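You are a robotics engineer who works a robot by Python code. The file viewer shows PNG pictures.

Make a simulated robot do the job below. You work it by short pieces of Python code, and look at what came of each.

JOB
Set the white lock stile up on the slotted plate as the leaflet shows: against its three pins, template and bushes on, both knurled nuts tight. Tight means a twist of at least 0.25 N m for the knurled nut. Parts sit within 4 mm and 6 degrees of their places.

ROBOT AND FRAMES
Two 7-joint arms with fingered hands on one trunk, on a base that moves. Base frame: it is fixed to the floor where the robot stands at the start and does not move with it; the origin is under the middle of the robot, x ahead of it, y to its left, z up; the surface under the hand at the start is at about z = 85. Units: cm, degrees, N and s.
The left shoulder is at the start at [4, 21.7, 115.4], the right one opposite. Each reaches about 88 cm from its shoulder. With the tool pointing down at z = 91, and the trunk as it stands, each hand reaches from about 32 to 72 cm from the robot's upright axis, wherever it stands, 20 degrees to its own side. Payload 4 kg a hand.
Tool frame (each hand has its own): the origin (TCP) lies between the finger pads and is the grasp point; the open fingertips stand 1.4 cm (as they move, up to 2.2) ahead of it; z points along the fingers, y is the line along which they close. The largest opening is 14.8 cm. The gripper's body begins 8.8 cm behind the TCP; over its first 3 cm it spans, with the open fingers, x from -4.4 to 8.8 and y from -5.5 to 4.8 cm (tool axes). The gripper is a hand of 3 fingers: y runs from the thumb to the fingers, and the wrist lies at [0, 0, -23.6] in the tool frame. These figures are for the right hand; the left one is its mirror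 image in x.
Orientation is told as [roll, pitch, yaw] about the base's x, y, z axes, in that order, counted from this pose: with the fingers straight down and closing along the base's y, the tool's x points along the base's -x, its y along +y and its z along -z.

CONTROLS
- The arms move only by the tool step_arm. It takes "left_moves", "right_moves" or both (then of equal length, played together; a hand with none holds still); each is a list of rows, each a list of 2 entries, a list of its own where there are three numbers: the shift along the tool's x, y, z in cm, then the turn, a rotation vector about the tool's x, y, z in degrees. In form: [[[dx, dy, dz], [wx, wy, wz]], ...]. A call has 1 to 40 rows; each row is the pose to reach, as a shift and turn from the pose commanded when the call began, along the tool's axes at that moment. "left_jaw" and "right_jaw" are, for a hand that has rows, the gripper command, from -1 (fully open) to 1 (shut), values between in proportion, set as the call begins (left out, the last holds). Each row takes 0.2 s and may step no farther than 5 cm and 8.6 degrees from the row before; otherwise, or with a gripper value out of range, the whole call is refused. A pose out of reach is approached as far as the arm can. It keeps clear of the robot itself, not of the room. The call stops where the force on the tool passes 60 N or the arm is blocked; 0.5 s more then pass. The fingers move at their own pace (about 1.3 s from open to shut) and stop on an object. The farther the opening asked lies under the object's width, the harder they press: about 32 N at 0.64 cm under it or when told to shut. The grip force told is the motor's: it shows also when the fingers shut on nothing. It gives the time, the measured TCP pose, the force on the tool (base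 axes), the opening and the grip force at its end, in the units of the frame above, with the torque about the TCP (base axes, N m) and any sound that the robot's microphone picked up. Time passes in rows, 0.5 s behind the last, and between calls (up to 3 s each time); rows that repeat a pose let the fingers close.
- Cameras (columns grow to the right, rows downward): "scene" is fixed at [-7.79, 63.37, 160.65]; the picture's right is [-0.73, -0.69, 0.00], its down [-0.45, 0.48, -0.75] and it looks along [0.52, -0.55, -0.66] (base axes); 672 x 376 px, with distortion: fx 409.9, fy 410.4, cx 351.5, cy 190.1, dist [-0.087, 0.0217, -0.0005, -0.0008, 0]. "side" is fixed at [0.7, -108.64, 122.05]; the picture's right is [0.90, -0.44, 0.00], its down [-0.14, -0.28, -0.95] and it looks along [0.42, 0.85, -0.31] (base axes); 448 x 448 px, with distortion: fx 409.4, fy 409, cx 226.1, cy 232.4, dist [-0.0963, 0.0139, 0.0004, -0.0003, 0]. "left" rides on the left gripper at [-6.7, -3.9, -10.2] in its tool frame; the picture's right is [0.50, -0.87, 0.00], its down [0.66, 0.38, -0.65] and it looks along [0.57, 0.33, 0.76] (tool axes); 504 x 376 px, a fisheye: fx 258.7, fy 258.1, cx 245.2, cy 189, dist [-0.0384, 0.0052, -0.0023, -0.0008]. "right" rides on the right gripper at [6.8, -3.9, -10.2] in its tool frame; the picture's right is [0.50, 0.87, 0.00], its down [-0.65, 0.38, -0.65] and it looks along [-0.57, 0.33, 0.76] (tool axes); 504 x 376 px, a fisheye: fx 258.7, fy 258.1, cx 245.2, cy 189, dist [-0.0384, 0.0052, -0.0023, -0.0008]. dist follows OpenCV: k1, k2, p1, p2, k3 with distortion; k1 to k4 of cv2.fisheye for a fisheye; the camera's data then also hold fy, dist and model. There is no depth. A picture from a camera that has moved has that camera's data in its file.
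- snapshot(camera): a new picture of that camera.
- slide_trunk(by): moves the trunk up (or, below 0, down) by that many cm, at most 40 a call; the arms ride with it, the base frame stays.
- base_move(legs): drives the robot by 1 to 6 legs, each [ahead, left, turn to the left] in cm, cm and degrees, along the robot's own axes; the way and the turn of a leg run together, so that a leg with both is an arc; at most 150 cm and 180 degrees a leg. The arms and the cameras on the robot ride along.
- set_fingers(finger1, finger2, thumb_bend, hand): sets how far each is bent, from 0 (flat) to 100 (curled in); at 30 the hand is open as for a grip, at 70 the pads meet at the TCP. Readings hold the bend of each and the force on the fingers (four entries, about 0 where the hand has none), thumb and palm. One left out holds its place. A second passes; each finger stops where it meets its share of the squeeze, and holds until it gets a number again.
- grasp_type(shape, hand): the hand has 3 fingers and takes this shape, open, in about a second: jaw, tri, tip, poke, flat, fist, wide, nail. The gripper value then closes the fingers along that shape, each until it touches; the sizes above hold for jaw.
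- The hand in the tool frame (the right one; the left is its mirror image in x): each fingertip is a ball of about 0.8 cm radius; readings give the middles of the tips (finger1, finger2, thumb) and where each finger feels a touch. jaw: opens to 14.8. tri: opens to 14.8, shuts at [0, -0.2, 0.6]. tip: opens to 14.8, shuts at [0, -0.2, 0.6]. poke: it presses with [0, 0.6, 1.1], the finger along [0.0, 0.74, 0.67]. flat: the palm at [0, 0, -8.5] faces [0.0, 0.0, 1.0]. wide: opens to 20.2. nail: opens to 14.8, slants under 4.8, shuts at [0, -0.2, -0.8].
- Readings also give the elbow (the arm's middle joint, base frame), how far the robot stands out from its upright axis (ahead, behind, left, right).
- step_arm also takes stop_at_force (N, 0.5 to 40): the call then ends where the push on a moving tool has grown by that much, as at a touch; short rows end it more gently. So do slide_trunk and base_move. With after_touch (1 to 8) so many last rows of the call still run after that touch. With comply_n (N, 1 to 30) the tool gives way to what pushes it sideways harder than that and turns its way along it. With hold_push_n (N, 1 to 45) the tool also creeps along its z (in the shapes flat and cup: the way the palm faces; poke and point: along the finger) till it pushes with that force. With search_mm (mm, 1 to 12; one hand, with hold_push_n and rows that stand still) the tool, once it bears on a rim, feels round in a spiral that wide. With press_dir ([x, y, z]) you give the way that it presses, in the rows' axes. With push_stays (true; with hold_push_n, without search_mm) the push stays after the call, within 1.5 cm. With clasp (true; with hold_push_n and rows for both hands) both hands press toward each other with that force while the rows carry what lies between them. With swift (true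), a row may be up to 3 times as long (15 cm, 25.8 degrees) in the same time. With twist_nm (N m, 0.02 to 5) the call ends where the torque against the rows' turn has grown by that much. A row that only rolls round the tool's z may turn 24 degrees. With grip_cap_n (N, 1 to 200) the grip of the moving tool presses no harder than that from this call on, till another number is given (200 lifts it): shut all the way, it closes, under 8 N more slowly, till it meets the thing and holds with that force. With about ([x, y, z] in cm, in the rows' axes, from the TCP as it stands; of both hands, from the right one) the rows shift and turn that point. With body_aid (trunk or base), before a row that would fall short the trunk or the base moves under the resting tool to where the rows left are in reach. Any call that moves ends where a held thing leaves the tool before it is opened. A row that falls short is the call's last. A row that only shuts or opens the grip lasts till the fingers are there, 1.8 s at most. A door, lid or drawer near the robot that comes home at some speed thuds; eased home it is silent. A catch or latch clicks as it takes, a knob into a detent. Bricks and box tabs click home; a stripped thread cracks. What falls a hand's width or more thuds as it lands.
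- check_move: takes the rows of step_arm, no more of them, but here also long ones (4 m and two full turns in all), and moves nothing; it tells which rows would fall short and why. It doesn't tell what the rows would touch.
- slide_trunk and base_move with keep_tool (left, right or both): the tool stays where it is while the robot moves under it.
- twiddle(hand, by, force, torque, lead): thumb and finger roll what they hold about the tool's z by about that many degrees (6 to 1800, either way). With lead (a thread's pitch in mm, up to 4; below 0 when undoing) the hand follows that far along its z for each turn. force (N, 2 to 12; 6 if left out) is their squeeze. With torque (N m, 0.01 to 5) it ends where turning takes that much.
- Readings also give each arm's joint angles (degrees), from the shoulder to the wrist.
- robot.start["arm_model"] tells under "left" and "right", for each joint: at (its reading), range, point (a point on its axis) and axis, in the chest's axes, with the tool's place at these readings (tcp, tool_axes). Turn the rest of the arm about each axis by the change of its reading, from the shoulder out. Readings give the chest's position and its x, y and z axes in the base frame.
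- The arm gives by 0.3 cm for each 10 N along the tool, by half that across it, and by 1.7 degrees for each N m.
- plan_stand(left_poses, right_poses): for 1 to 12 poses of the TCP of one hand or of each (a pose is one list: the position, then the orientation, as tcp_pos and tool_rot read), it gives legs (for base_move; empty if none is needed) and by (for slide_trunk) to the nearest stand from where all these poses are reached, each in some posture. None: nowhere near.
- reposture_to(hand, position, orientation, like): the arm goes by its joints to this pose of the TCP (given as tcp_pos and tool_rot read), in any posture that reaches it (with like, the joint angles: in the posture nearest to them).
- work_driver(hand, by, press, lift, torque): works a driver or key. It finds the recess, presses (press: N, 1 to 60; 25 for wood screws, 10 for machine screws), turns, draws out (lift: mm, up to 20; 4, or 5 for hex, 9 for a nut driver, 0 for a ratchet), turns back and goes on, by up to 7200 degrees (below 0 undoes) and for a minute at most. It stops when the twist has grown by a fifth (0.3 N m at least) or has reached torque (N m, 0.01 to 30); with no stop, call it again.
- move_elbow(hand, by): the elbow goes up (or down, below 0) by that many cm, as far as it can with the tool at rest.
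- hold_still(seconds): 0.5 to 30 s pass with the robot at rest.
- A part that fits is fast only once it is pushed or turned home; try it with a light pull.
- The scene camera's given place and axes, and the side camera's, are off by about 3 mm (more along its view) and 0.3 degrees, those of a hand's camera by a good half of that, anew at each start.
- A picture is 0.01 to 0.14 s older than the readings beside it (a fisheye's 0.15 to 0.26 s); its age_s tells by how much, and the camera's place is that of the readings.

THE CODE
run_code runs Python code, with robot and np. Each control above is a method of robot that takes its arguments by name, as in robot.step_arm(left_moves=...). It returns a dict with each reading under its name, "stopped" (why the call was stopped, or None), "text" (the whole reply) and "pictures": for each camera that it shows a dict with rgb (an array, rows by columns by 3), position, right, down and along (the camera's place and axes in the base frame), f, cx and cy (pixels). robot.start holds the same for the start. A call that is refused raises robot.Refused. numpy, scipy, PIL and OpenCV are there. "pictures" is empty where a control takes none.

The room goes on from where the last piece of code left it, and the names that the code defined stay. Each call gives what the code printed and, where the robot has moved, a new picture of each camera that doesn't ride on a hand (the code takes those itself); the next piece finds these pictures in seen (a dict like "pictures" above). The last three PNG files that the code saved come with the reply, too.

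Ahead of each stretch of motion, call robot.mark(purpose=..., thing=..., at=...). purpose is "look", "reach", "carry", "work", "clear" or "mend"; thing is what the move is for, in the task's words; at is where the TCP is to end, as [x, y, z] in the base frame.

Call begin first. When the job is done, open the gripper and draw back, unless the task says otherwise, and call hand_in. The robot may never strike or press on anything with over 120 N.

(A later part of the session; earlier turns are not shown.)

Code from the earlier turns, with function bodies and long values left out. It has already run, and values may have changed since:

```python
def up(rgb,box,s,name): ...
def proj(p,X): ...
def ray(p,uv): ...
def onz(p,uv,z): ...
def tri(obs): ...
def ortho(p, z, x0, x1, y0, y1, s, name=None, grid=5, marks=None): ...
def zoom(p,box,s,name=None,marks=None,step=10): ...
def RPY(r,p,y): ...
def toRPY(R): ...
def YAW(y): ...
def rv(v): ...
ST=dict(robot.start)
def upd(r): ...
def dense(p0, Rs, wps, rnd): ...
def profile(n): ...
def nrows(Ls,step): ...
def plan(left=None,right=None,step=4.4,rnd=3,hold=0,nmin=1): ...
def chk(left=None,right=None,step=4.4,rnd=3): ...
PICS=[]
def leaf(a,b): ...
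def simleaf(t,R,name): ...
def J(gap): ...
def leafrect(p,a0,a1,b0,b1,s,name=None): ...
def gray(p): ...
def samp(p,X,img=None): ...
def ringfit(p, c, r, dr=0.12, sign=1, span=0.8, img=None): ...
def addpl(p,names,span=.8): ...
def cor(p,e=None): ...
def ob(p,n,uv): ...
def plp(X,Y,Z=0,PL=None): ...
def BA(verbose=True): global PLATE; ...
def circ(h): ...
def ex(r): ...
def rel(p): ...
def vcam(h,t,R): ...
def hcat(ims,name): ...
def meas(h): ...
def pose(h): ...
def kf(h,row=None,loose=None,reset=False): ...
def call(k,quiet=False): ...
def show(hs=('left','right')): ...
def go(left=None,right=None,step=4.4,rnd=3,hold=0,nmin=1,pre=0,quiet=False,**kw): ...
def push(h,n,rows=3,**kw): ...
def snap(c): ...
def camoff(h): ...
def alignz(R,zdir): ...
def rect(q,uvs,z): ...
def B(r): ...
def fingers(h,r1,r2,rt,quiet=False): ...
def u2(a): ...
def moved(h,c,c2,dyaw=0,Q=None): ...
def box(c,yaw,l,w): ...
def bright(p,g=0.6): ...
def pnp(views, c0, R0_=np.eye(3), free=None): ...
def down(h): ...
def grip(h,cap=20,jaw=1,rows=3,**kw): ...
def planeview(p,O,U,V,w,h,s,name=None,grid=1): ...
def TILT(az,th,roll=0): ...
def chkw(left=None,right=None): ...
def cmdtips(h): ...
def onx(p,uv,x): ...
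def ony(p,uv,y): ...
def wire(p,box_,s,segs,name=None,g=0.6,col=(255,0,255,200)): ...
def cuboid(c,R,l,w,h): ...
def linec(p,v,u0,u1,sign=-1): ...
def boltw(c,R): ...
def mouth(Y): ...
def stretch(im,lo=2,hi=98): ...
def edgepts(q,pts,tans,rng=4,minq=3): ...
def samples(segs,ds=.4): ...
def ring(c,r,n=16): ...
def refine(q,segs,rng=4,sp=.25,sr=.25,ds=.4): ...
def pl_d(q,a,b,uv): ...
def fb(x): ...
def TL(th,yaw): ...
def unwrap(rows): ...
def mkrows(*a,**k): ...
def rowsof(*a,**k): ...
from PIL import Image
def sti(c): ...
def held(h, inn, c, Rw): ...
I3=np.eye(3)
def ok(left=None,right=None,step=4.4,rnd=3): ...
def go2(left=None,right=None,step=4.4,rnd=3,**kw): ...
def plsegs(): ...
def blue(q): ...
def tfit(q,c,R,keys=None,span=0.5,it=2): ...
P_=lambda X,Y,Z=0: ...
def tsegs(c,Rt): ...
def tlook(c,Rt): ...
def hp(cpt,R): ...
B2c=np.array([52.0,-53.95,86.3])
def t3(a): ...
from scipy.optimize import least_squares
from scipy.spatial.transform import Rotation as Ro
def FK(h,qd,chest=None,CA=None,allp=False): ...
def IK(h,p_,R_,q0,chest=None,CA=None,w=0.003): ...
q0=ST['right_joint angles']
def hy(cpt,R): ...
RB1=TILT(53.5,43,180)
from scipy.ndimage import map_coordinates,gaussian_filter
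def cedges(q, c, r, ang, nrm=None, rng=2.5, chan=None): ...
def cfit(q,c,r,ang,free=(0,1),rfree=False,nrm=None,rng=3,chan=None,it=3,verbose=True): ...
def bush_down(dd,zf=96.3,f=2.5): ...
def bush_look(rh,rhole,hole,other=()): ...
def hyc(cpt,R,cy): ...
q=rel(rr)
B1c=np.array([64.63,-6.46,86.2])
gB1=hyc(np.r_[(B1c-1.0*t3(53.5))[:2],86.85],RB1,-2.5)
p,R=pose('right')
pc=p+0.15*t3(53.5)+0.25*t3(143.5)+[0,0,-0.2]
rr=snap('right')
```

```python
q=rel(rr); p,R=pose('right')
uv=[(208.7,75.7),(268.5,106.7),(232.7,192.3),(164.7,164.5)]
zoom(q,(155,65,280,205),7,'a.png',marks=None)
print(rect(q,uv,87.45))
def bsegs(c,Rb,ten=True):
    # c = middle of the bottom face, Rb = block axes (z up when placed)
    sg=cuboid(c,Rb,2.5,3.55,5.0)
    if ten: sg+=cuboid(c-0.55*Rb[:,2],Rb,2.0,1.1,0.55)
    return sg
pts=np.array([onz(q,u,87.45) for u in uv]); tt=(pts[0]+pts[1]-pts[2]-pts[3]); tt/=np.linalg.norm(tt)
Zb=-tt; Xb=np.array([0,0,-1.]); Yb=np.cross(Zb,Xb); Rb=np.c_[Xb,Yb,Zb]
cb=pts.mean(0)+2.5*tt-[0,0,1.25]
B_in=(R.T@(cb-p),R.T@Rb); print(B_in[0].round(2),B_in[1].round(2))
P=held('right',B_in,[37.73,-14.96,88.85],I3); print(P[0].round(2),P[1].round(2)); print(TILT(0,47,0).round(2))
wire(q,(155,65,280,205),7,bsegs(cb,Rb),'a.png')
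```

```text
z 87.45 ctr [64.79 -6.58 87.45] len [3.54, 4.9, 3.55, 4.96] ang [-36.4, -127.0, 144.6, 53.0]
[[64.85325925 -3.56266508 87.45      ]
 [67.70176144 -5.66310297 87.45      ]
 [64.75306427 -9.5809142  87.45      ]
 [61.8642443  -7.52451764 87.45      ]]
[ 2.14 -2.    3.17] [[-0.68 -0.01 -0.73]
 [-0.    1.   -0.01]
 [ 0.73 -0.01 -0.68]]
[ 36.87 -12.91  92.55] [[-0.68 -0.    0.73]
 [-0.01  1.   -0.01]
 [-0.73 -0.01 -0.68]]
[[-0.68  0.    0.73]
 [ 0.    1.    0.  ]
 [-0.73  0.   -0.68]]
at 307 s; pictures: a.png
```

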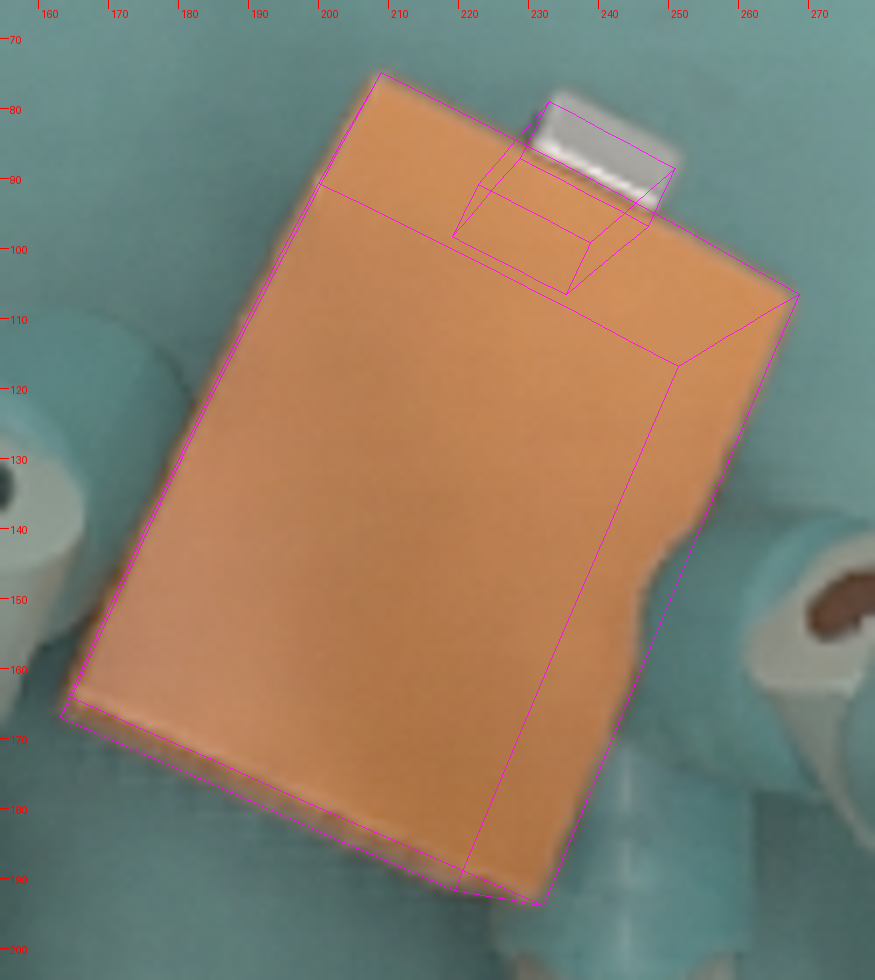

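```python
p,R=pose('right')
Rpl=P[1]
Rp=[(p+[-0.3,-0.4,6],R),(p+[-2,-2,14],TILT(45,42,170)),([60,-11,106],TILT(30,40,135)),([56,-12,107.5],TILT(15,42,90)),([52,-12.5,107.5],TILT(5,45,45)),([47.9,-12.9,107.0],Rpl)]
k=plan(right=Rp,step=3.4,rnd=2); print(len(k['right_moves']))
print(ok(right=Rp,step=3.4,rnd=2))
q0=ST['right_joint angles']
for w in Rp:
    q0,e=IK('right',w[0],w[1],q0); print(q0.round(0),round(e,2))
for zs in (107,105,103):
  for dz in (4,0):
    q1,e=IK('right',P[0]+[0,0,dz],P[1],q0,[-14.4,0,zs]); print(zs,dz,q1.round(0),round(e,2))
```

```text
42
Traceback (most recent call last):
  File "code146", line 5, in <module>
    print(ok(right=Rp,step=3.4,rnd=2))
          ~~^^^^^^^^^^^^^^^^^^^^^^^^^
  File "code107", line 4, in ok
    c=chk(left=left,right=right,step=step,rnd=rnd)
  File "code5", line 70, in chk
    r=robot.check_move(**plan(left,right,step,rnd)); print(r['text']); return r
Refused: the rows must be a list of 1 to 40 entries
at 307 s; pictures: none, as the robot has not moved
```

```python
print(chkw(right=Rp)['text'][:200])
q0=ST['right_joint angles']
for w in Rp:
    q0,e=IK('right',w[0],w[1],q0); print(q0.round(0),round(e,2))
for zs in (107,105,103):
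  for dz in (4,0):
    q1,e=IK('right',P[0]+[0,0,dz],P[1],q0,[-14.4,0,zs]); print(zs,dz,q1.round(0),round(e,2))
print(len(plan(right=Rp[:2],step=3.4,rnd=2)['right_moves']))
```

```text
every row is in reach
every row is in reach
right fingertips at the last pose, as now bent (base frame): [[48.0, -12.7, 106.2], [48.7, -12.7, 107.1], [48.3, -17.3, 106.7]]
[  84.   29. -102.   68.  -82.   39. -125.] 0.0
[  96.   35. -106.   83.  -97.   42.  -88.] 0.0
[  99.   37.  -99.   99. -124.   61.  -22.] 0.01
[  94.   39.  -89.  113. -147.   85.   40.] 0.0
[  91.   38.  -85.  124. -164.  105.   93.] 0.0
[ 105.   35. -105.  134. -164.  104.  161.] 0.01
107 4 [ 109.   35. -102.  133. -158.  105.  158.] 0.0
107 0 [ 106.   35. -106.  134. -164.  103.  162.] 0.0
105 4 [ 112.   36. -100.  132. -155.  105.  156.] 0.0
105 0 [ 107.   35. -103.  134. -161.  104.  159.] 0.0
103 4 [ 114.   36.  -98.  131. -152.  105.  154.] 0.0
103 0 [ 109.   35. -102.  133. -158.  105.  158.] 0.0
7
at 307 s; pictures: scene, side
```

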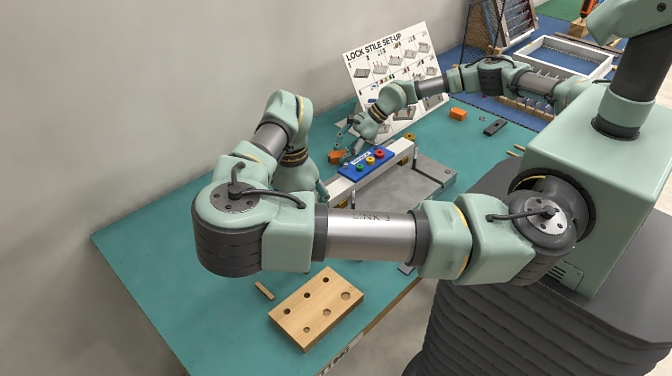

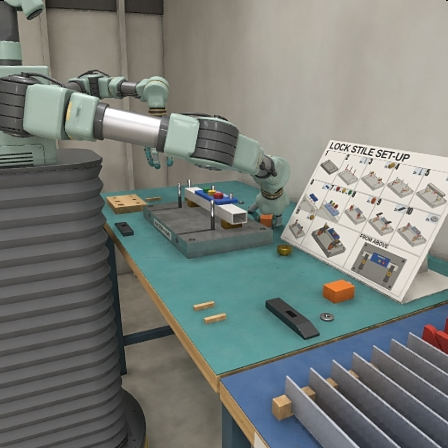

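```python
robot.mark(purpose='carry',thing='orange heel block',at=[36.9,-12.9,92.55])
Rp=[(p+[-0.3,-0.4,6],R),(p+[-2,-2,14],TILT(45,42,170)),([60,-11,107],TILT(30,40,135)),([56,-12,109.5],TILT(15,42,90)),([52,-12.5,110],TILT(5,45,45)),([47.9,-12.9,109.5],Rpl)]
r=go2(right=Rp[:2],step=3.4,rnd=2)
assert ST['right_finger_gap']>2.8 and not r['stopped']
rr=snap('right'); a=zoom(rr,(140,55,300,215),4)
r=go2(right=Rp[2:],step=3.4,rnd=2)
rr=snap('right'); b=zoom(rr,(140,55,300,215),4); hcat([a,b],'a.png')
```

```text
right_touch [None, None, [-0.05, -3.87, 0.54]]
right est [ 63.64 -10.81 100.94] [  -8.7   41.1 -148.2] pos [63.58, -10.83, 100.84] F [-0.4, 0.7, -3.0] T [-0.1, 0.0, -0.01] gap 3.18 grip 18.3
   tips [[0.42, 0.27, 0.77], [-0.65, 0.19, 0.57], [-0.04, -4.39, 0.63]] ff [0.0, 0.1, 0.1, 0.1, 17.0, 0.0] q [99.3, 34.4, -110.9, 84.6, -93.9, 38.7, -85.5] elb [31.59, -39.84, 125.42]
   right_touch [None, None, [-0.08, -3.92, 0.59]]
right est [ 47.75 -12.84 109.73] [ -0.9 -46.9   0.7] pos [47.74, -12.84, 109.74] F [0.3, 0.6, -3.6] T [0.1, 0.05, -0.02] gap 3.17 grip 17.5
   tips [[0.4, 0.21, 0.7], [-0.54, 0.26, 0.65], [-0.04, -4.39, 0.63]] ff [0.0, 0.0, 0.0, 0.0, 17.3, 0.0] q [103.2, 35.8, -94.9, 134.1, -163.7, 112.6, 151.6] elb [30.46, -40.8, 128.1]
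at 317 s; pictures: scene, side, a.png
```

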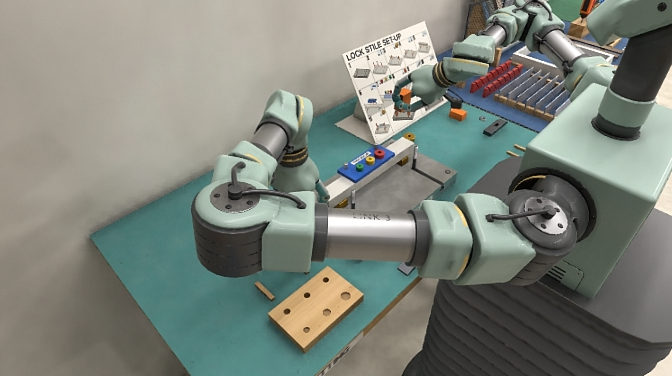

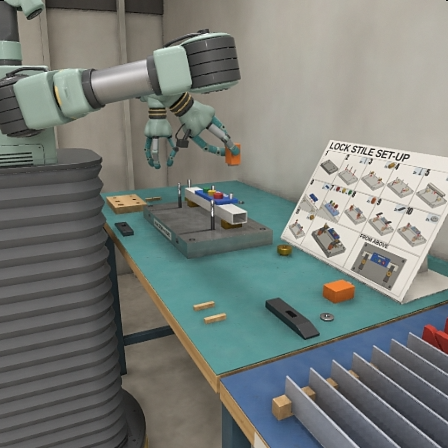

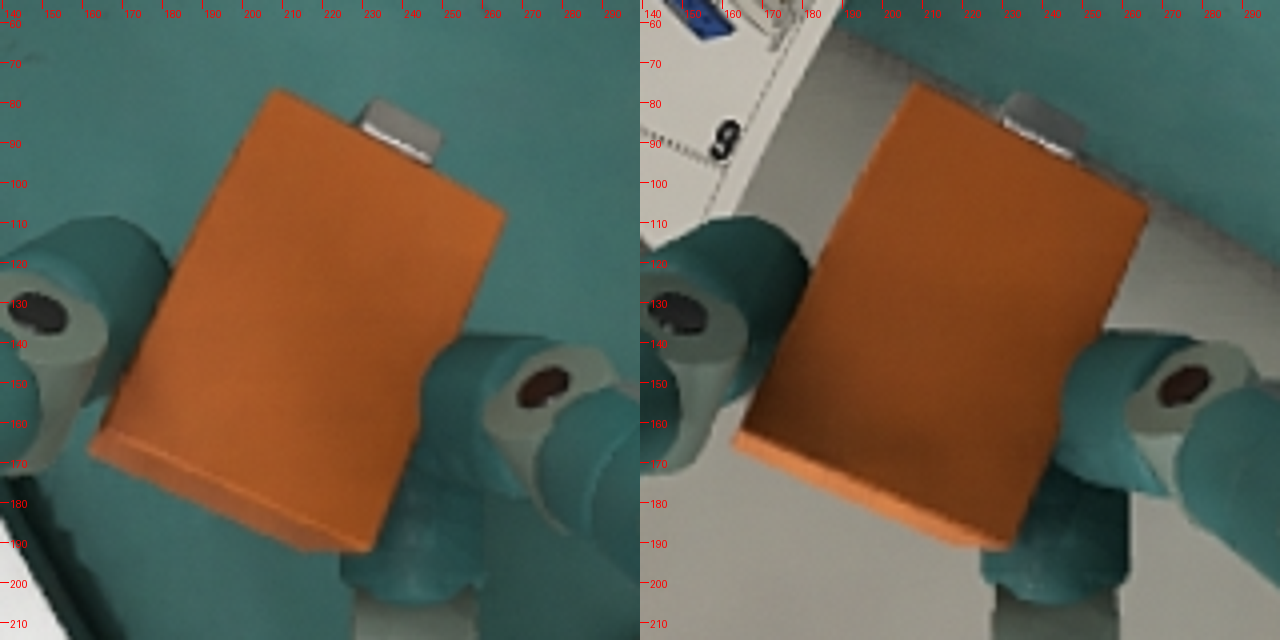

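```python
r=robot.base_move(legs=[[-11,0,0]]); upd(r); print(r['stopped'],ST['robot x, y, heading'],ST['chest position'])
kf('left',reset=True); kf('right',reset=True); show()
p,R=pose('right'); cb=p+R@B_in[0]; print(cb)
assert 36<cb[0]<39.3
r=robot.slide_trunk(by=-14,keep_tool='left'); upd(r); print(r['stopped'],ST['chest position'])
kf('left',reset=True); kf('right',reset=True); show()
rr=snap('right'); Image.fromarray(rr['rgb']).resize((1008,752),Image.LANCZOS).save('r.png')
```

```text
None [-15.24, 0.08, 0.0] [-14.41, -0.06, 121.09]
left est [ 30.89  27.06 100.86] [ 0.1  0.5 90.2] pos [30.89, 27.06, 100.86] F [0.3, -0.1, -0.5] T [0.01, -0.01, 0.0] gap 4.91 grip 0.0
   tips [[-2.78, 1.58, 0.56], [2.72, 1.64, 0.58], [-0.03, -3.2, 0.52]] ff [0.0, 0.0, 0.0, 0.0, 0.1, 0.0] q [104.7, 52.5, -103.7, 111.2, -114.1, 102.0, 25.8] elb [13.02, 48.84, 126.96]
right est [ 36.76 -12.99 109.68] [ -0.9 -46.8   0.6] pos [36.76, -12.99, 109.68] F [0.3, 0.0, -3.2] T [0.09, 0.06, 0.01] gap 3.17 grip 18.0
   tips [[0.4, 0.21, 0.7], [-0.54, 0.26, 0.65], [-0.04, -4.39, 0.63]] ff [0.0, 0.0, 0.0, 0.0, 17.4, 0.0] q [103.1, 36.0, -94.9, 134.1, -163.9, 112.5, 151.5] elb [19.13, -40.73, 128.3]
[ 37.60457585 -15.03316304 105.97062712]
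None [-14.66, 0.03, 106.98]
left est [ 30.77  27.05 101.08] [-0.   0.5 90.2] pos [30.77, 27.05, 101.08] F [-0.8, 0.0, 0.5] T [0.02, 0.03, -0.02] gap 4.91 grip 0.2
   tips [[-2.78, 1.58, 0.56], [2.72, 1.64, 0.58], [-0.03, -3.2, 0.52]] ff [0.1, 0.0, 0.0, 0.0, 0.0, 0.0] q [122.2, 49.0, -103.1, 102.8, -107.3, 118.7, 12.8] elb [10.97, 46.92, 120.58]
right est [ 36.63 -12.97  95.77] [ -0.9 -47.    0.7] pos [36.63, -12.97, 95.77] F [0.6, 0.4, -3.9] T [0.11, 0.06, 0.0] gap 3.17 grip 18.0
   tips [[0.4, 0.21, 0.7], [-0.54, 0.26, 0.65], [-0.04, -4.39, 0.63]] ff [0.0, 0.0, 0.0, 0.0, 17.3, 0.0] q [103.5, 36.0, -94.7, 133.9, -163.4, 112.3, 151.4] elb [19.36, -40.42, 114.19]
at 322 s; pictures: scene, side, r.png
```

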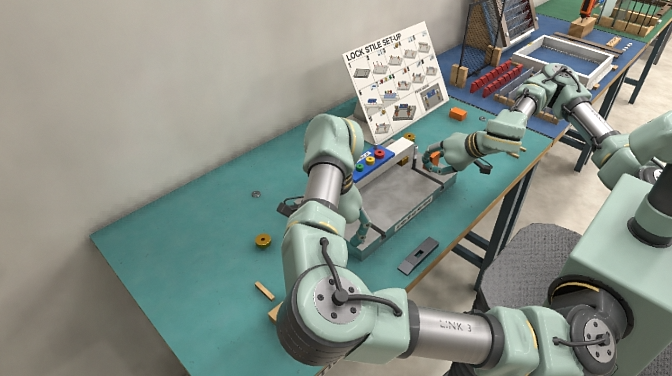

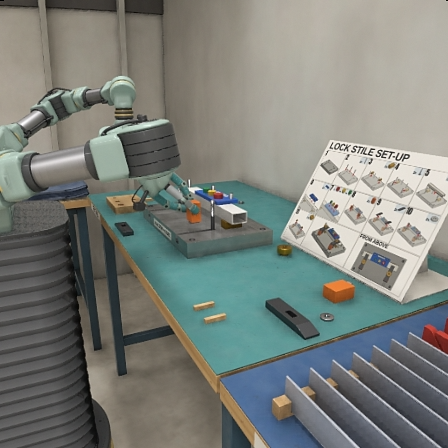

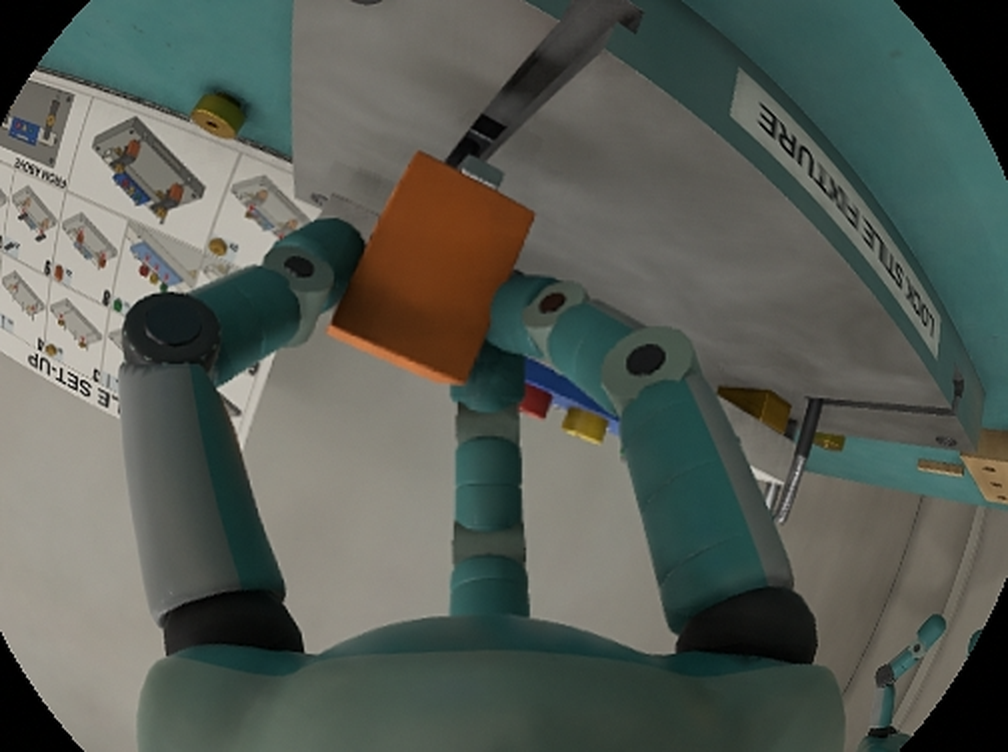

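```python
def sedges(q,segs,rng=3,ds=0.3,chan=None):
    a=q['rgb'].astype(float); ims=[a[...,i] for i in range(3)] if chan is None else [chan]; out=[]
    for si,(A_,B_) in enumerate(segs):
        L_=np.linalg.norm(B_-A_); n_=max(2,int(L_/ds))
        for t in (np.arange(n_)+0.5)/n_:
            X=A_+t*(B_-A_); u0=np.array(proj(q,X)).ravel()
            if not(3<u0[0]<a.shape[1]-4 and 3<u0[1]<a.shape[0]-4): continue
            ut=np.array(proj(q,X+0.02*(B_-A_)/L_)).ravel()-u0; n=np.array([ut[1],-ut[0]]); n/=np.linalg.norm(n)
            ss=np.arange(-rng,rng+.01,0.125); P=u0[None]+ss[:,None]*n[None]
            g=sum(np.gradient(gaussian_filter(map_coordinates(im,[P[:,1],P[:,0]],order=1,mode='nearest'),3))**2 for im in ims)
            i=np.argmax(g[2:-2])+2
            if np.sqrt(g[i])*8>3: out.append((si,t,P[i],n))
    return out
def efit(views,c,Rb,rng=3,sp=0.5,sr=5,it=3,chan=None,verbose=True):
    # views: [(picture, segments in the thing's own axes)]
    c=np.array(c,float); c0=c.copy(); R0=Rb.copy()
    for k_ in range(it):
        E=[(q,ls,sedges(q,[(c+Rb@np.array(a_,float),c+Rb@np.array(b_,float)) for a_,b_ in ls],rng if k_==0 else 1.75,chan=chan)) for q,ls in views]
        def f(x):
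            cc=c+x[:3]; RR=rv(x[3:])@Rb; o=[]
            for q,ls,e in E:
                for si,t,P,n in e:
                    a_,b_=np.array(ls[si][0],float),np.array(ls[si][1],float)
                    o.append((np.array(proj(q,cc+RR@(a_+t*(b_-a_)))).ravel()-P)@n)
            return np.r_[o,(cc-c0)/sp*0.5,np.degrees(Ro.from_matrix(RR@R0.T).as_rotvec())/sr*0.5]
        s_=least_squares(f,np.zeros(6),loss='soft_l1',f_scale=0.3); c=c+s_.x[:3]; Rb=rv(s_.x[3:])@Rb
    if verbose: print('efit',c.round(2),np.degrees(Ro.from_matrix(Rb).as_rotvec()).round(1),'n',len(s_.fun)-6,'res',np.median(abs(s_.fun[:-6])).round(2))
    return c,Rb
q=rel(rr); p,R=pose('right')
sgp=[(P_(-12,-11.5),P_(-12,10)),(P_(-12,-14.5),P_(-12,-13.3)),(P_(-11.8,-11.9),P_(-4.5,-11.9)),(P_(-11.8,-13.1),P_(-4.5,-13.1)),(P_(-6,-20),P_(6,-20)),(P_(-11.5,11.9),P_(-3,11.9))]
q2=refine(q,sgp,rng=5); q2=refine(q2,sgp)
hx,hw=1.25,1.775
bl=[((-hx,-hw,0.1),(-hx,-hw,4.9)),((-hx,hw,0.1),(-hx,hw,2.0)),((-hx,hw,4.4),(-hx,hw,4.9)),((-hx,-hw+.1,0),(-hx,-0.8,0)),((-hx,0.8,0),(-hx,hw-.1,0)),((-hx,-hw+.1,5),(-hx,hw-.1,5)),((hx,-hw+.1,5),(hx,hw-.1,5))]
dq=q2['position']-q['position']
cb,Rb=efit([(q2,bl)],p+R@B_in[0]+dq,R@B_in[1])
wire(q2,(150,0,330,200),5,bsegs(cb,Rb)+sgp,'a.png')
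for i,x in enumerate(PICS):
    if x['cam']=='right':
        v=np.array([64,-53,90])-x['position']; uv=np.array(proj(x,np.array([64,-53,90.]))).ravel()
        if v@x['along']>0.5*np.linalg.norm(v) and 10<uv[0]<494 and 10<uv[1]<366: print(i,round(np.linalg.norm(v)),uv.round(0),end='; ')
```

```text
refine n 140 med 0.17 dpos [-0.11  0.01  0.01] drot [-0.06  0.01  0.07]
refine n 140 med 0.03 dpos [-0. -0. -0.] drot [-0.02  0.   -0.  ]
efit [ 37.47 -15.01  92.05] [ 0.4 -1.8  0.6] n 50 res 0.17
3 54 [ 65. 156.]; 5 22 [231.  84.]; 23 22 [231.  89.]; 69 45 [ 36. 280.]; 73 43 [ 28. 303.];
at 322 s; pictures: a.png
```

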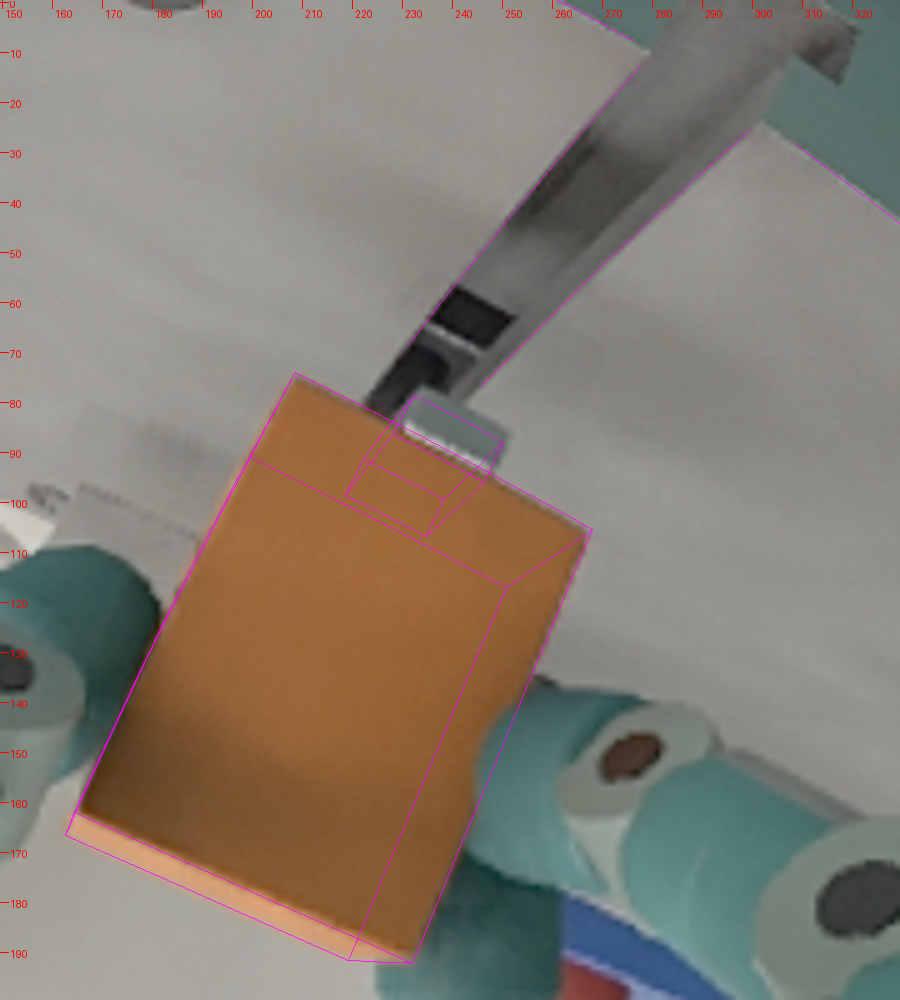

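```python
def rel_move(h,c,Rc,c2,Rc2):
    # tool pose that takes the held thing from (c,Rc), as measured against the plate, to (c2,Rc2)
    p,R=pose(h); Q=Rc2@Rc.T; return (p+(np.array(c2,float)-c)+(Q-np.eye(3))@(p-c),Q@R)
W=rel_move('right',cb,Rb,[37.73,-14.98,89.8],I3)
r=go2(right=[W],step=0.8)
rr=snap('right'); q=rel(rr); p,R=pose('right')
q2=refine(q,sgp,rng=5); q2=refine(q2,sgp)
cb,Rb=efit([(q2,bl)],np.array([37.73,-14.98,89.8]),I3,rng=5)
wire(q2,(195,40,295,125),11,bsegs(cb,Rb)+sgp,'a.png')
zoom(bright(q2) if False else q2,(195,40,295,125),11,'b.png')
```

```text
right_touch [None, None, [0.0, -3.9, 0.57]]
right est [ 36.98 -12.84  93.56] [ -1.4 -45.3   0.6] pos [36.94, -12.78, 93.59] F [0.4, 0.0, -2.6] T [0.07, 0.06, -0.02] gap 3.17 grip 17.8
   tips [[0.4, 0.21, 0.7], [-0.54, 0.26, 0.65], [-0.04, -4.39, 0.63]] ff [0.0, 0.0, 0.0, 0.0, 17.2, 0.0] q [101.6, 35.1, -97.2, 132.6, -164.3, 110.9, 153.1] elb [19.77, -40.46, 113.38]
refine n 128 med 0.01 dpos [-0.17  0.04 -0.05] drot [-0.07 -0.06  0.06]
refine n 128 med 0.02 dpos [-0.    0.   -0.01] drot [-0.05 -0.01 -0.01]
efit [ 37.62 -14.92  89.83] [ 0.  -1.8 -0.6] n 50 res 0.21
at 324 s; pictures: scene, side, a.png, b.png
```

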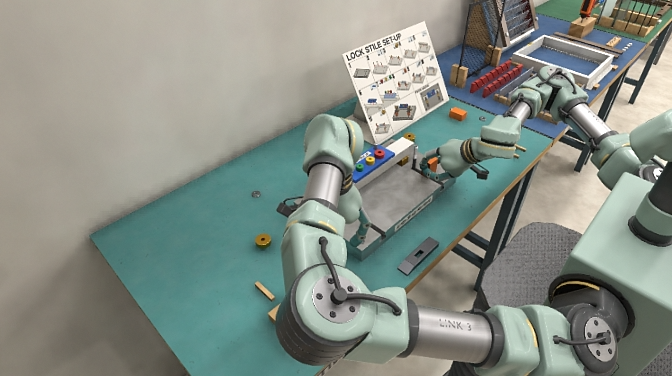

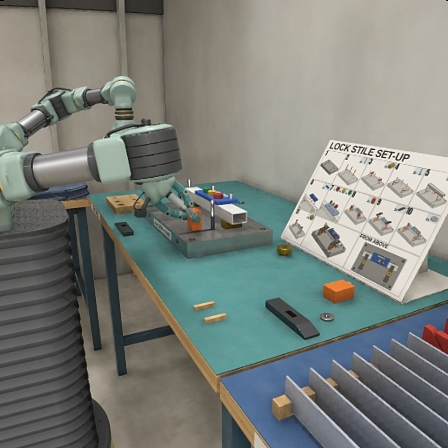

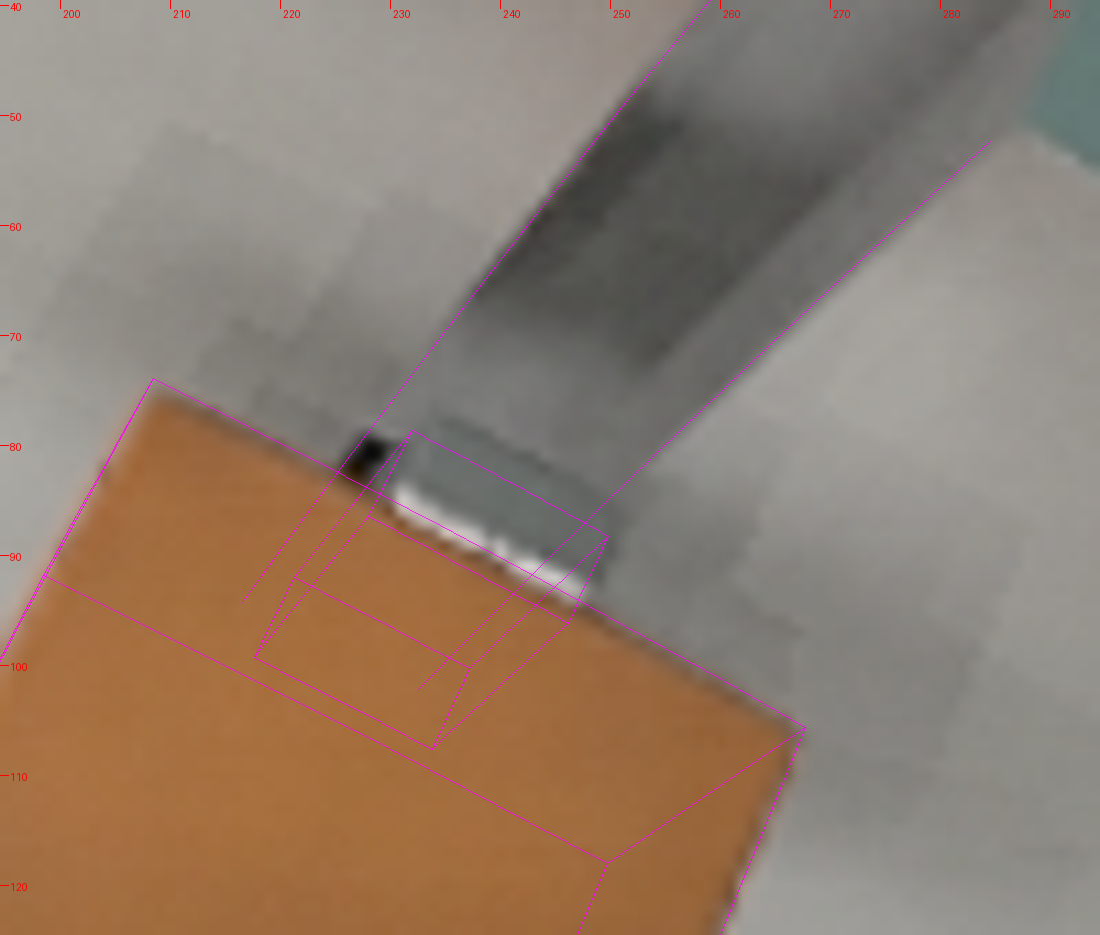

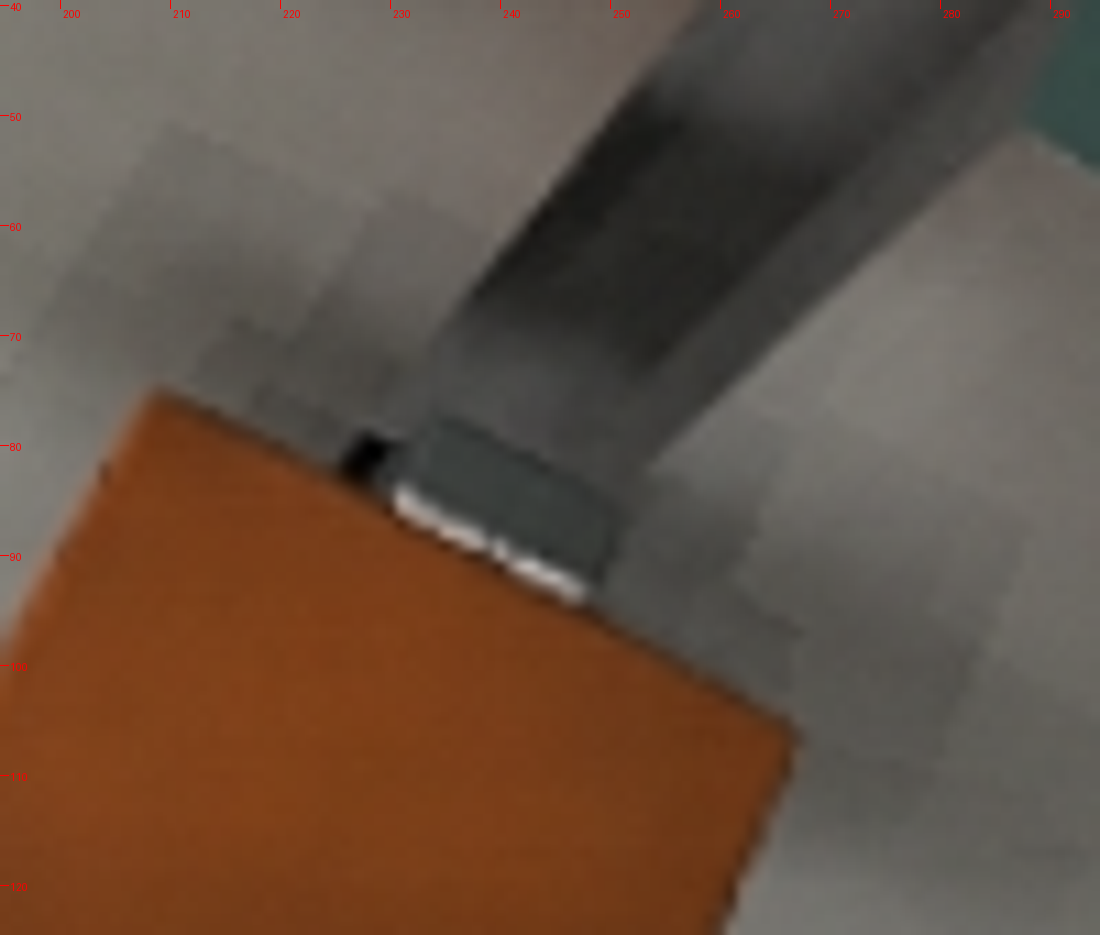

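```python
tp=np.array([onx(q2,u,cb[0]-1.0) for u in [(234.3,77),(251.2,86.3),(230.3,84.5),(248,93.5)]]); print(tp.round(2))
ey=-14.96-tp[:,1].mean(); print(ey)
p,R=pose('right'); dd=np.array([0.1,ey,0])
r=go(right=[(p+dd+[0,0,-0.15],R),(p+dd+[0,0,-1.3],R)],step=0.18,rnd=0.04,stop_at_force=4)
rr=snap('right'); q=rel(rr)
q2=refine(q,sgp,rng=5); q2=refine(q2,sgp)
p1,R1=pose('right')
cb,Rb=efit([(q2,bl)],cb+(p1-p),Rb,rng=5)
wire(q2,(150,20,330,200),5,bsegs(cb,Rb)+sgp,'a.png')
```

```text
[[ 36.62 -15.39  89.1 ]
 [ 36.62 -14.34  89.11]
 [ 36.62 -15.39  89.62]
 [ 36.62 -14.33  89.6 ]]
-0.09919896987359067
STOPPED stopped in row 5 (right hand): the force on the tool changed by as much as was asked; the commanded pose now l
   right_touch [None, None, [-0.05, -3.97, 0.59]]
right est [ 37.12 -12.86  93.2 ] [ -1.5 -45.3   0.6] pos [37.32, -12.85, 93.21] F [-1.0, -0.8, -1.4] T [0.03, 0.06, 0.01] gap 3.17 grip 17.8
   tips [[0.4, 0.21, 0.7], [-0.6, 0.22, 0.6], [-0.04, -4.39, 0.63]] ff [0.0, 0.0, 0.0, 0.0, 17.6, 0.0] q [102.3, 35.1, -98.3, 132.0, -163.6, 109.4, 153.7] elb [19.75, -40.07, 113.19]
refine n 131 med 0.03 dpos [-0.01 -0.07 -0.05] drot [-0.04 -0.05 -0.12]
refine n 130 med 0.0 dpos [ 0.   -0.   -0.01] drot [-0.03 -0.01 -0.01]
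efit [ 37.91 -15.11  89.59] [-0.5 -4.8 -1.5] n 50 res 0.24
at 325 s; pictures: scene, side, a.png
```

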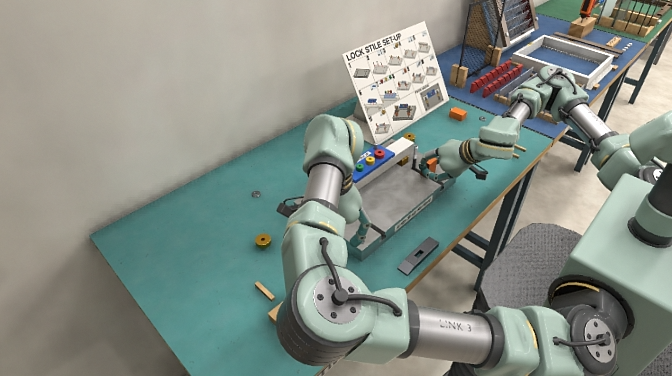

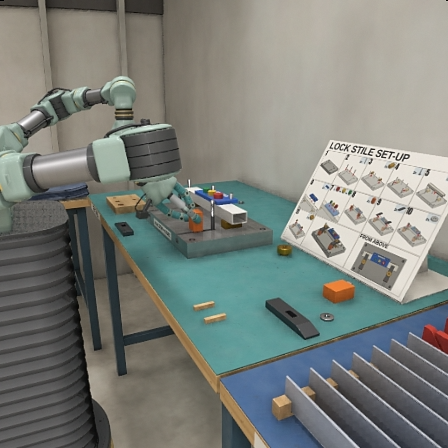

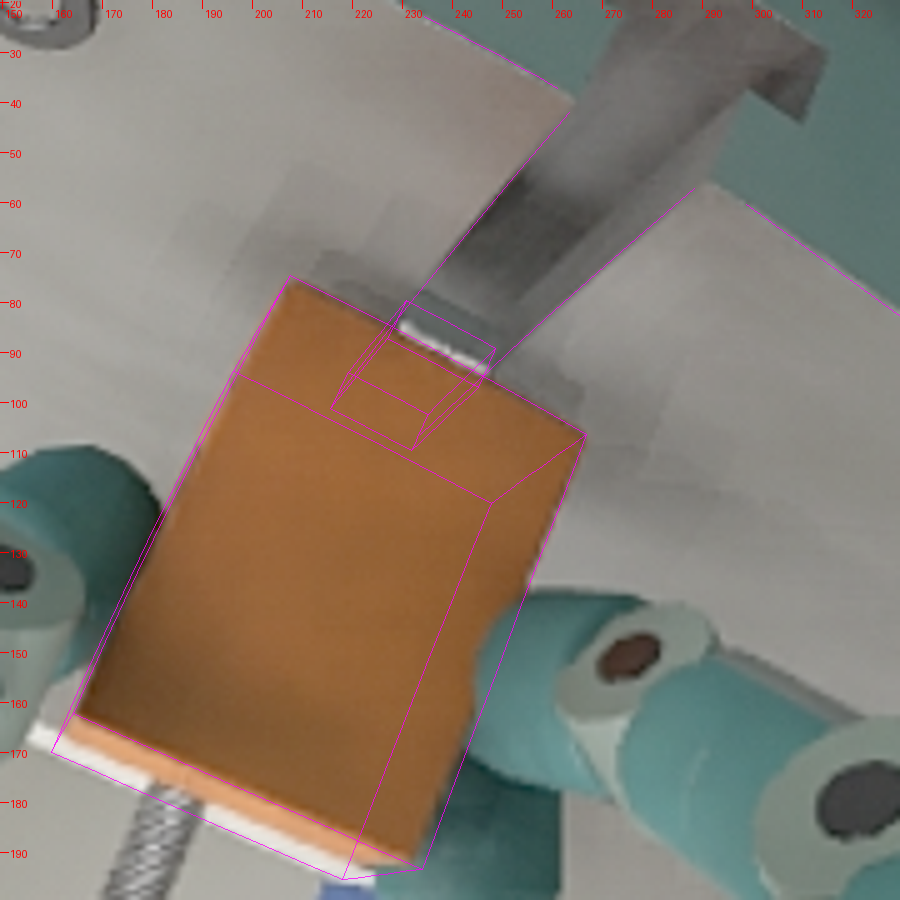

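```python
bl2=bl[:6]
cb,Rb=efit([(q2,bl2)],np.array([37.8,-15.03,89.55]),rv([0,-2,0]),rng=3,sr=1.5)
wire(q2,(215,60,275,110),18,[(P_(-11.8,-11.9),P_(-4.5,-11.9)),(P_(-11.8,-13.1),P_(-4.5,-13.1))],'a.png',g=0.7,col=(255,0,255,120))
print(np.array([onx(q2,u,cb[0]-1.0) for u in [(229.2,84.3),(247,93.5)]]).round(2))
```

```text
efit [ 37.98 -15.06  89.48] [-0.4 -2.   0. ] n 39 res 0.15
[[ 36.98 -15.6   89.25]
 [ 36.98 -14.52  89.24]]
at 325 s; pictures: a.png
```

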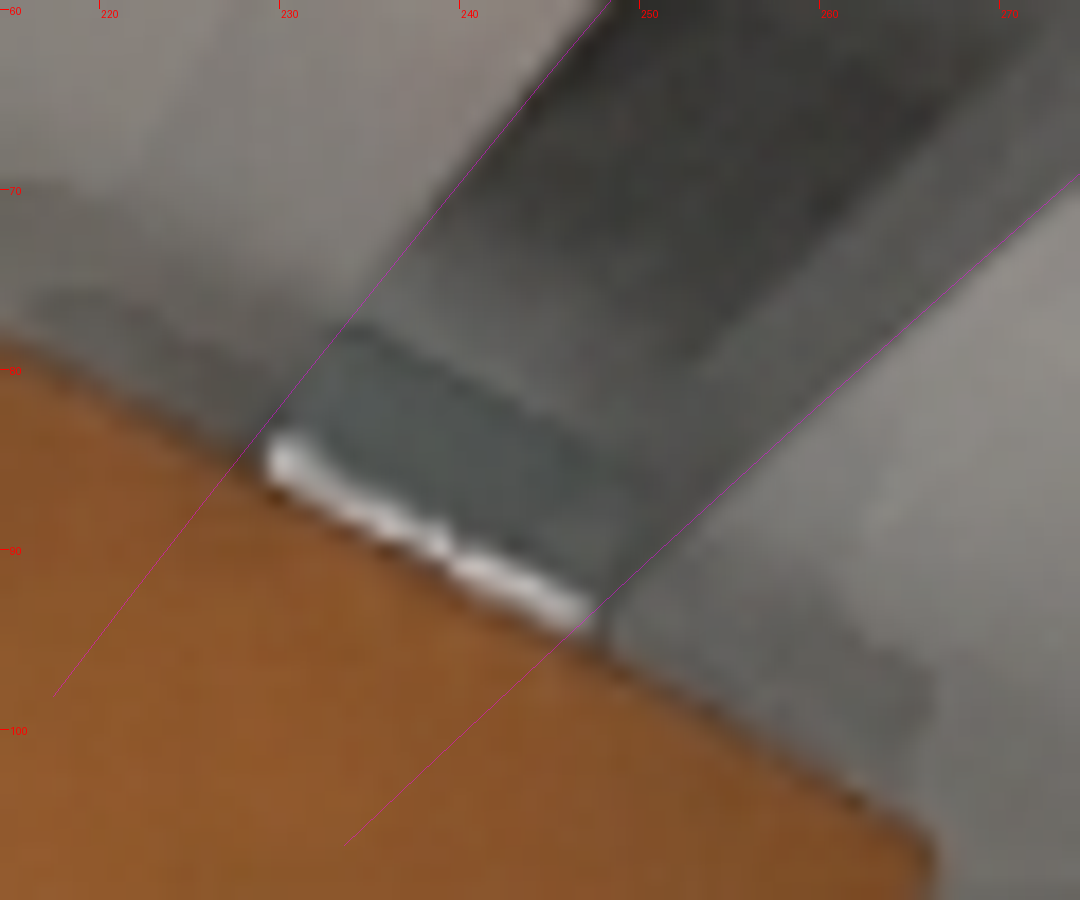

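```python
p,R=pose('right')
r=go(right=[(p+[-0.2,0.11,0],R)],step=0.08,hold=6,hold_push_n=1.5,press_dir=down('right'))
rr=snap('right'); q=rel(rr)
q2=refine(q,sgp,rng=5); q2=refine(q2,sgp)
p1,R1=pose('right')
cb,Rb=efit([(q2,bl2)],cb+(p1-p),Rb,rng=5,sr=1.5)
wire(q2,(150,20,330,200),5,bsegs(cb,Rb)+sgp,'a.png')
```

```text
left_mean force [-0.17, 0.11, -0.05]
   right_mean force [0.04, -0.59, -3.25]
   right_touch [None, None, [0.07, -3.87, 0.6]]
right est [ 36.95 -12.77  92.85] [ -1.6 -45.3   0.6] pos [37.02, -12.81, 92.85] F [-0.1, -0.4, -3.1] T [0.02, 0.04, 0.03] gap 3.16 grip 17.3
   tips [[0.48, 0.14, 0.71], [-0.45, 0.23, 0.69], [-0.04, -4.39, 0.63]] ff [0.0, 0.1, 0.0, 0.0, 18.2, 0.0] q [101.8, 34.8, -98.5, 132.4, -164.4, 109.8, 154.2] elb [20.02, -39.93, 113.08]
refine n 125 med 0.0 dpos [ 0.   -0.03  0.03] drot [-0.11 -0.    0.06]
refine n 125 med 0.0 dpos [-0.   -0.   -0.01] drot [-0.04 -0.   -0.  ]
efit [ 37.8  -14.92  89.18] [-0.6 -1.3  0.5] n 39 res 0.25
at 327 s; pictures: scene, side, a.png
```

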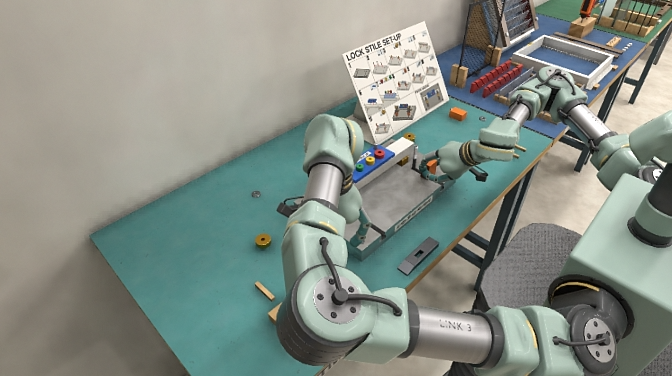

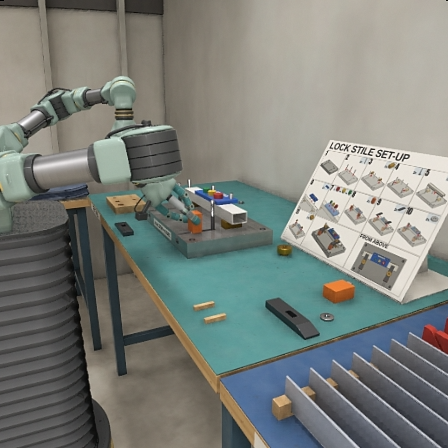

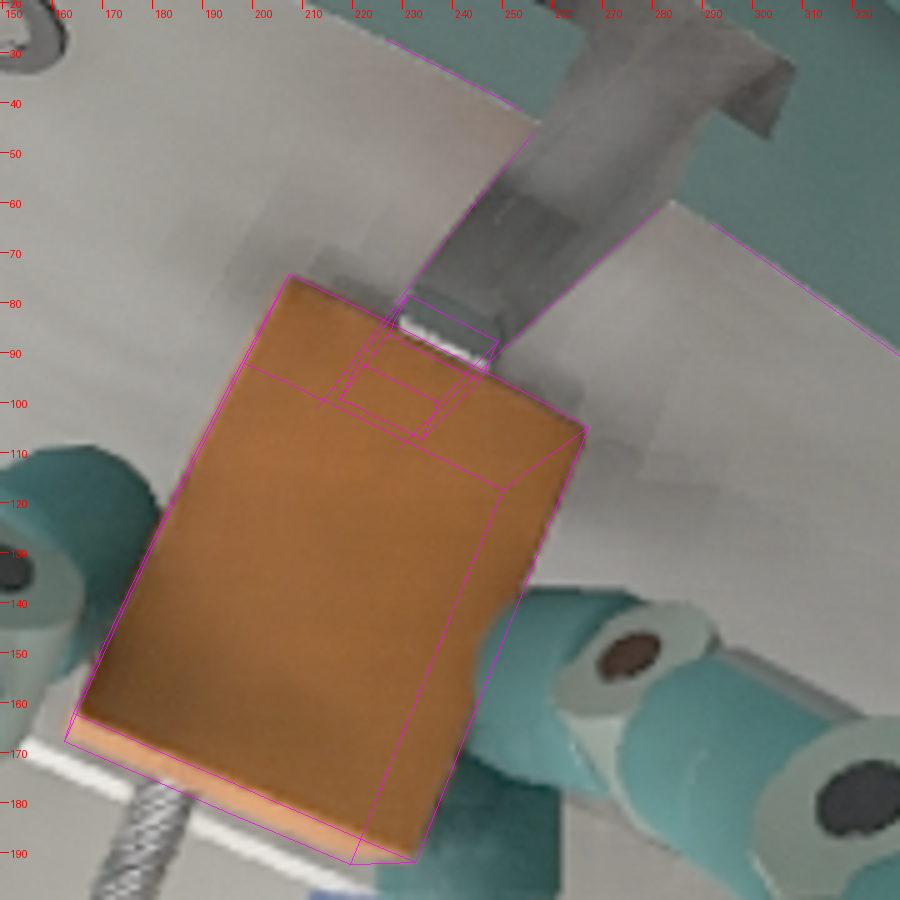

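```python
p,R=pose('right')
r=go(right=[(p+[-0.08,-0.02,-0.65],R)],step=0.15,stop_at_force=4.5)
rr=snap('right'); q=rel(rr)
q2=refine(q,sgp,rng=5); q2=refine(q2,sgp)
p1,R1=pose('right')
cb,Rb=efit([(q2,bl2)],cb+(p1-p),Rb,rng=5,sr=1.5)
wire(q2,(150,20,330,200),4,bsegs(cb,Rb)+sgp,'a.png')
# reach study for the second block and the left clamp
RB2=TILT(3.3,43,0)
gB2=hyc(np.r_[(B2c-0.85*t3(3.3))[:2],86.75],RB2,-2.4)
q0=ST['right_joint angles']
q1,e=IK('right',gB2[0],gB2[1],q0); print(gB2[0].round(2),q1.round(0),round(e,2),FK('right',q1,allp=True)[2][3].round(0))
q1,e=IK('right',gB2[0]+[0,0,6],gB2[1],q0); print(q1.round(0),round(e,2))
P2=hyc([37.73,10.04,92.2],TILT(0,47,180),-2.0)
q1,e=IK('right',P2[0],P2[1],[102,-6,-103,102,-160,109,-15]); print(q1.round(0),round(e,2),FK('right',q1,allp=True)[2][3].round(0))
```

```text
STOPPED stopped in row 6 (right hand): the force on the tool changed by as much as was asked; the commanded pose now l
   right_touch [None, None, [0.08, -3.87, 0.6]]
right est [ 36.98 -12.81  92.75] [ -1.6 -45.3   0.6] pos [37.08, -12.91, 92.74] F [0.1, -0.5, -0.9] T [0.05, 0.01, 0.03] gap 3.16 grip 18.5
   tips [[0.36, 0.19, 0.74], [-0.69, 0.19, 0.62], [-0.04, -4.39, 0.63]] ff [0.1, 0.0, 0.1, 0.0, 17.6, 0.1] q [102.9, 34.7, -101.2, 132.7, -164.2, 107.8, 156.7] elb [19.63, -39.83, 113.93]
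refine n 122 med 0.01 dpos [-0.15 -0.05 -0.19] drot [-0.14  0.02 -0.  ]
refine n 122 med 0.01 dpos [ 0.01 -0.   -0.01] drot [-0.05 -0.01 -0.01]
efit [ 37.68 -14.93  88.88] [ 0.3 -1.5  0.4] n 38 res 0.18
[ 50.6  -51.63  87.19] [  81.   65.  -83.   74. -112.   53.   83.] 0.01 [  7. -53. 105.]
[  88.   65.  -81.   74. -114.   63.   79.] 0.01
[ 104.    0. -102.  109. -161.  110.  -13.] 0.0 [ 25. -19. 116.]
at 329 s; pictures: scene, side, a.png
```

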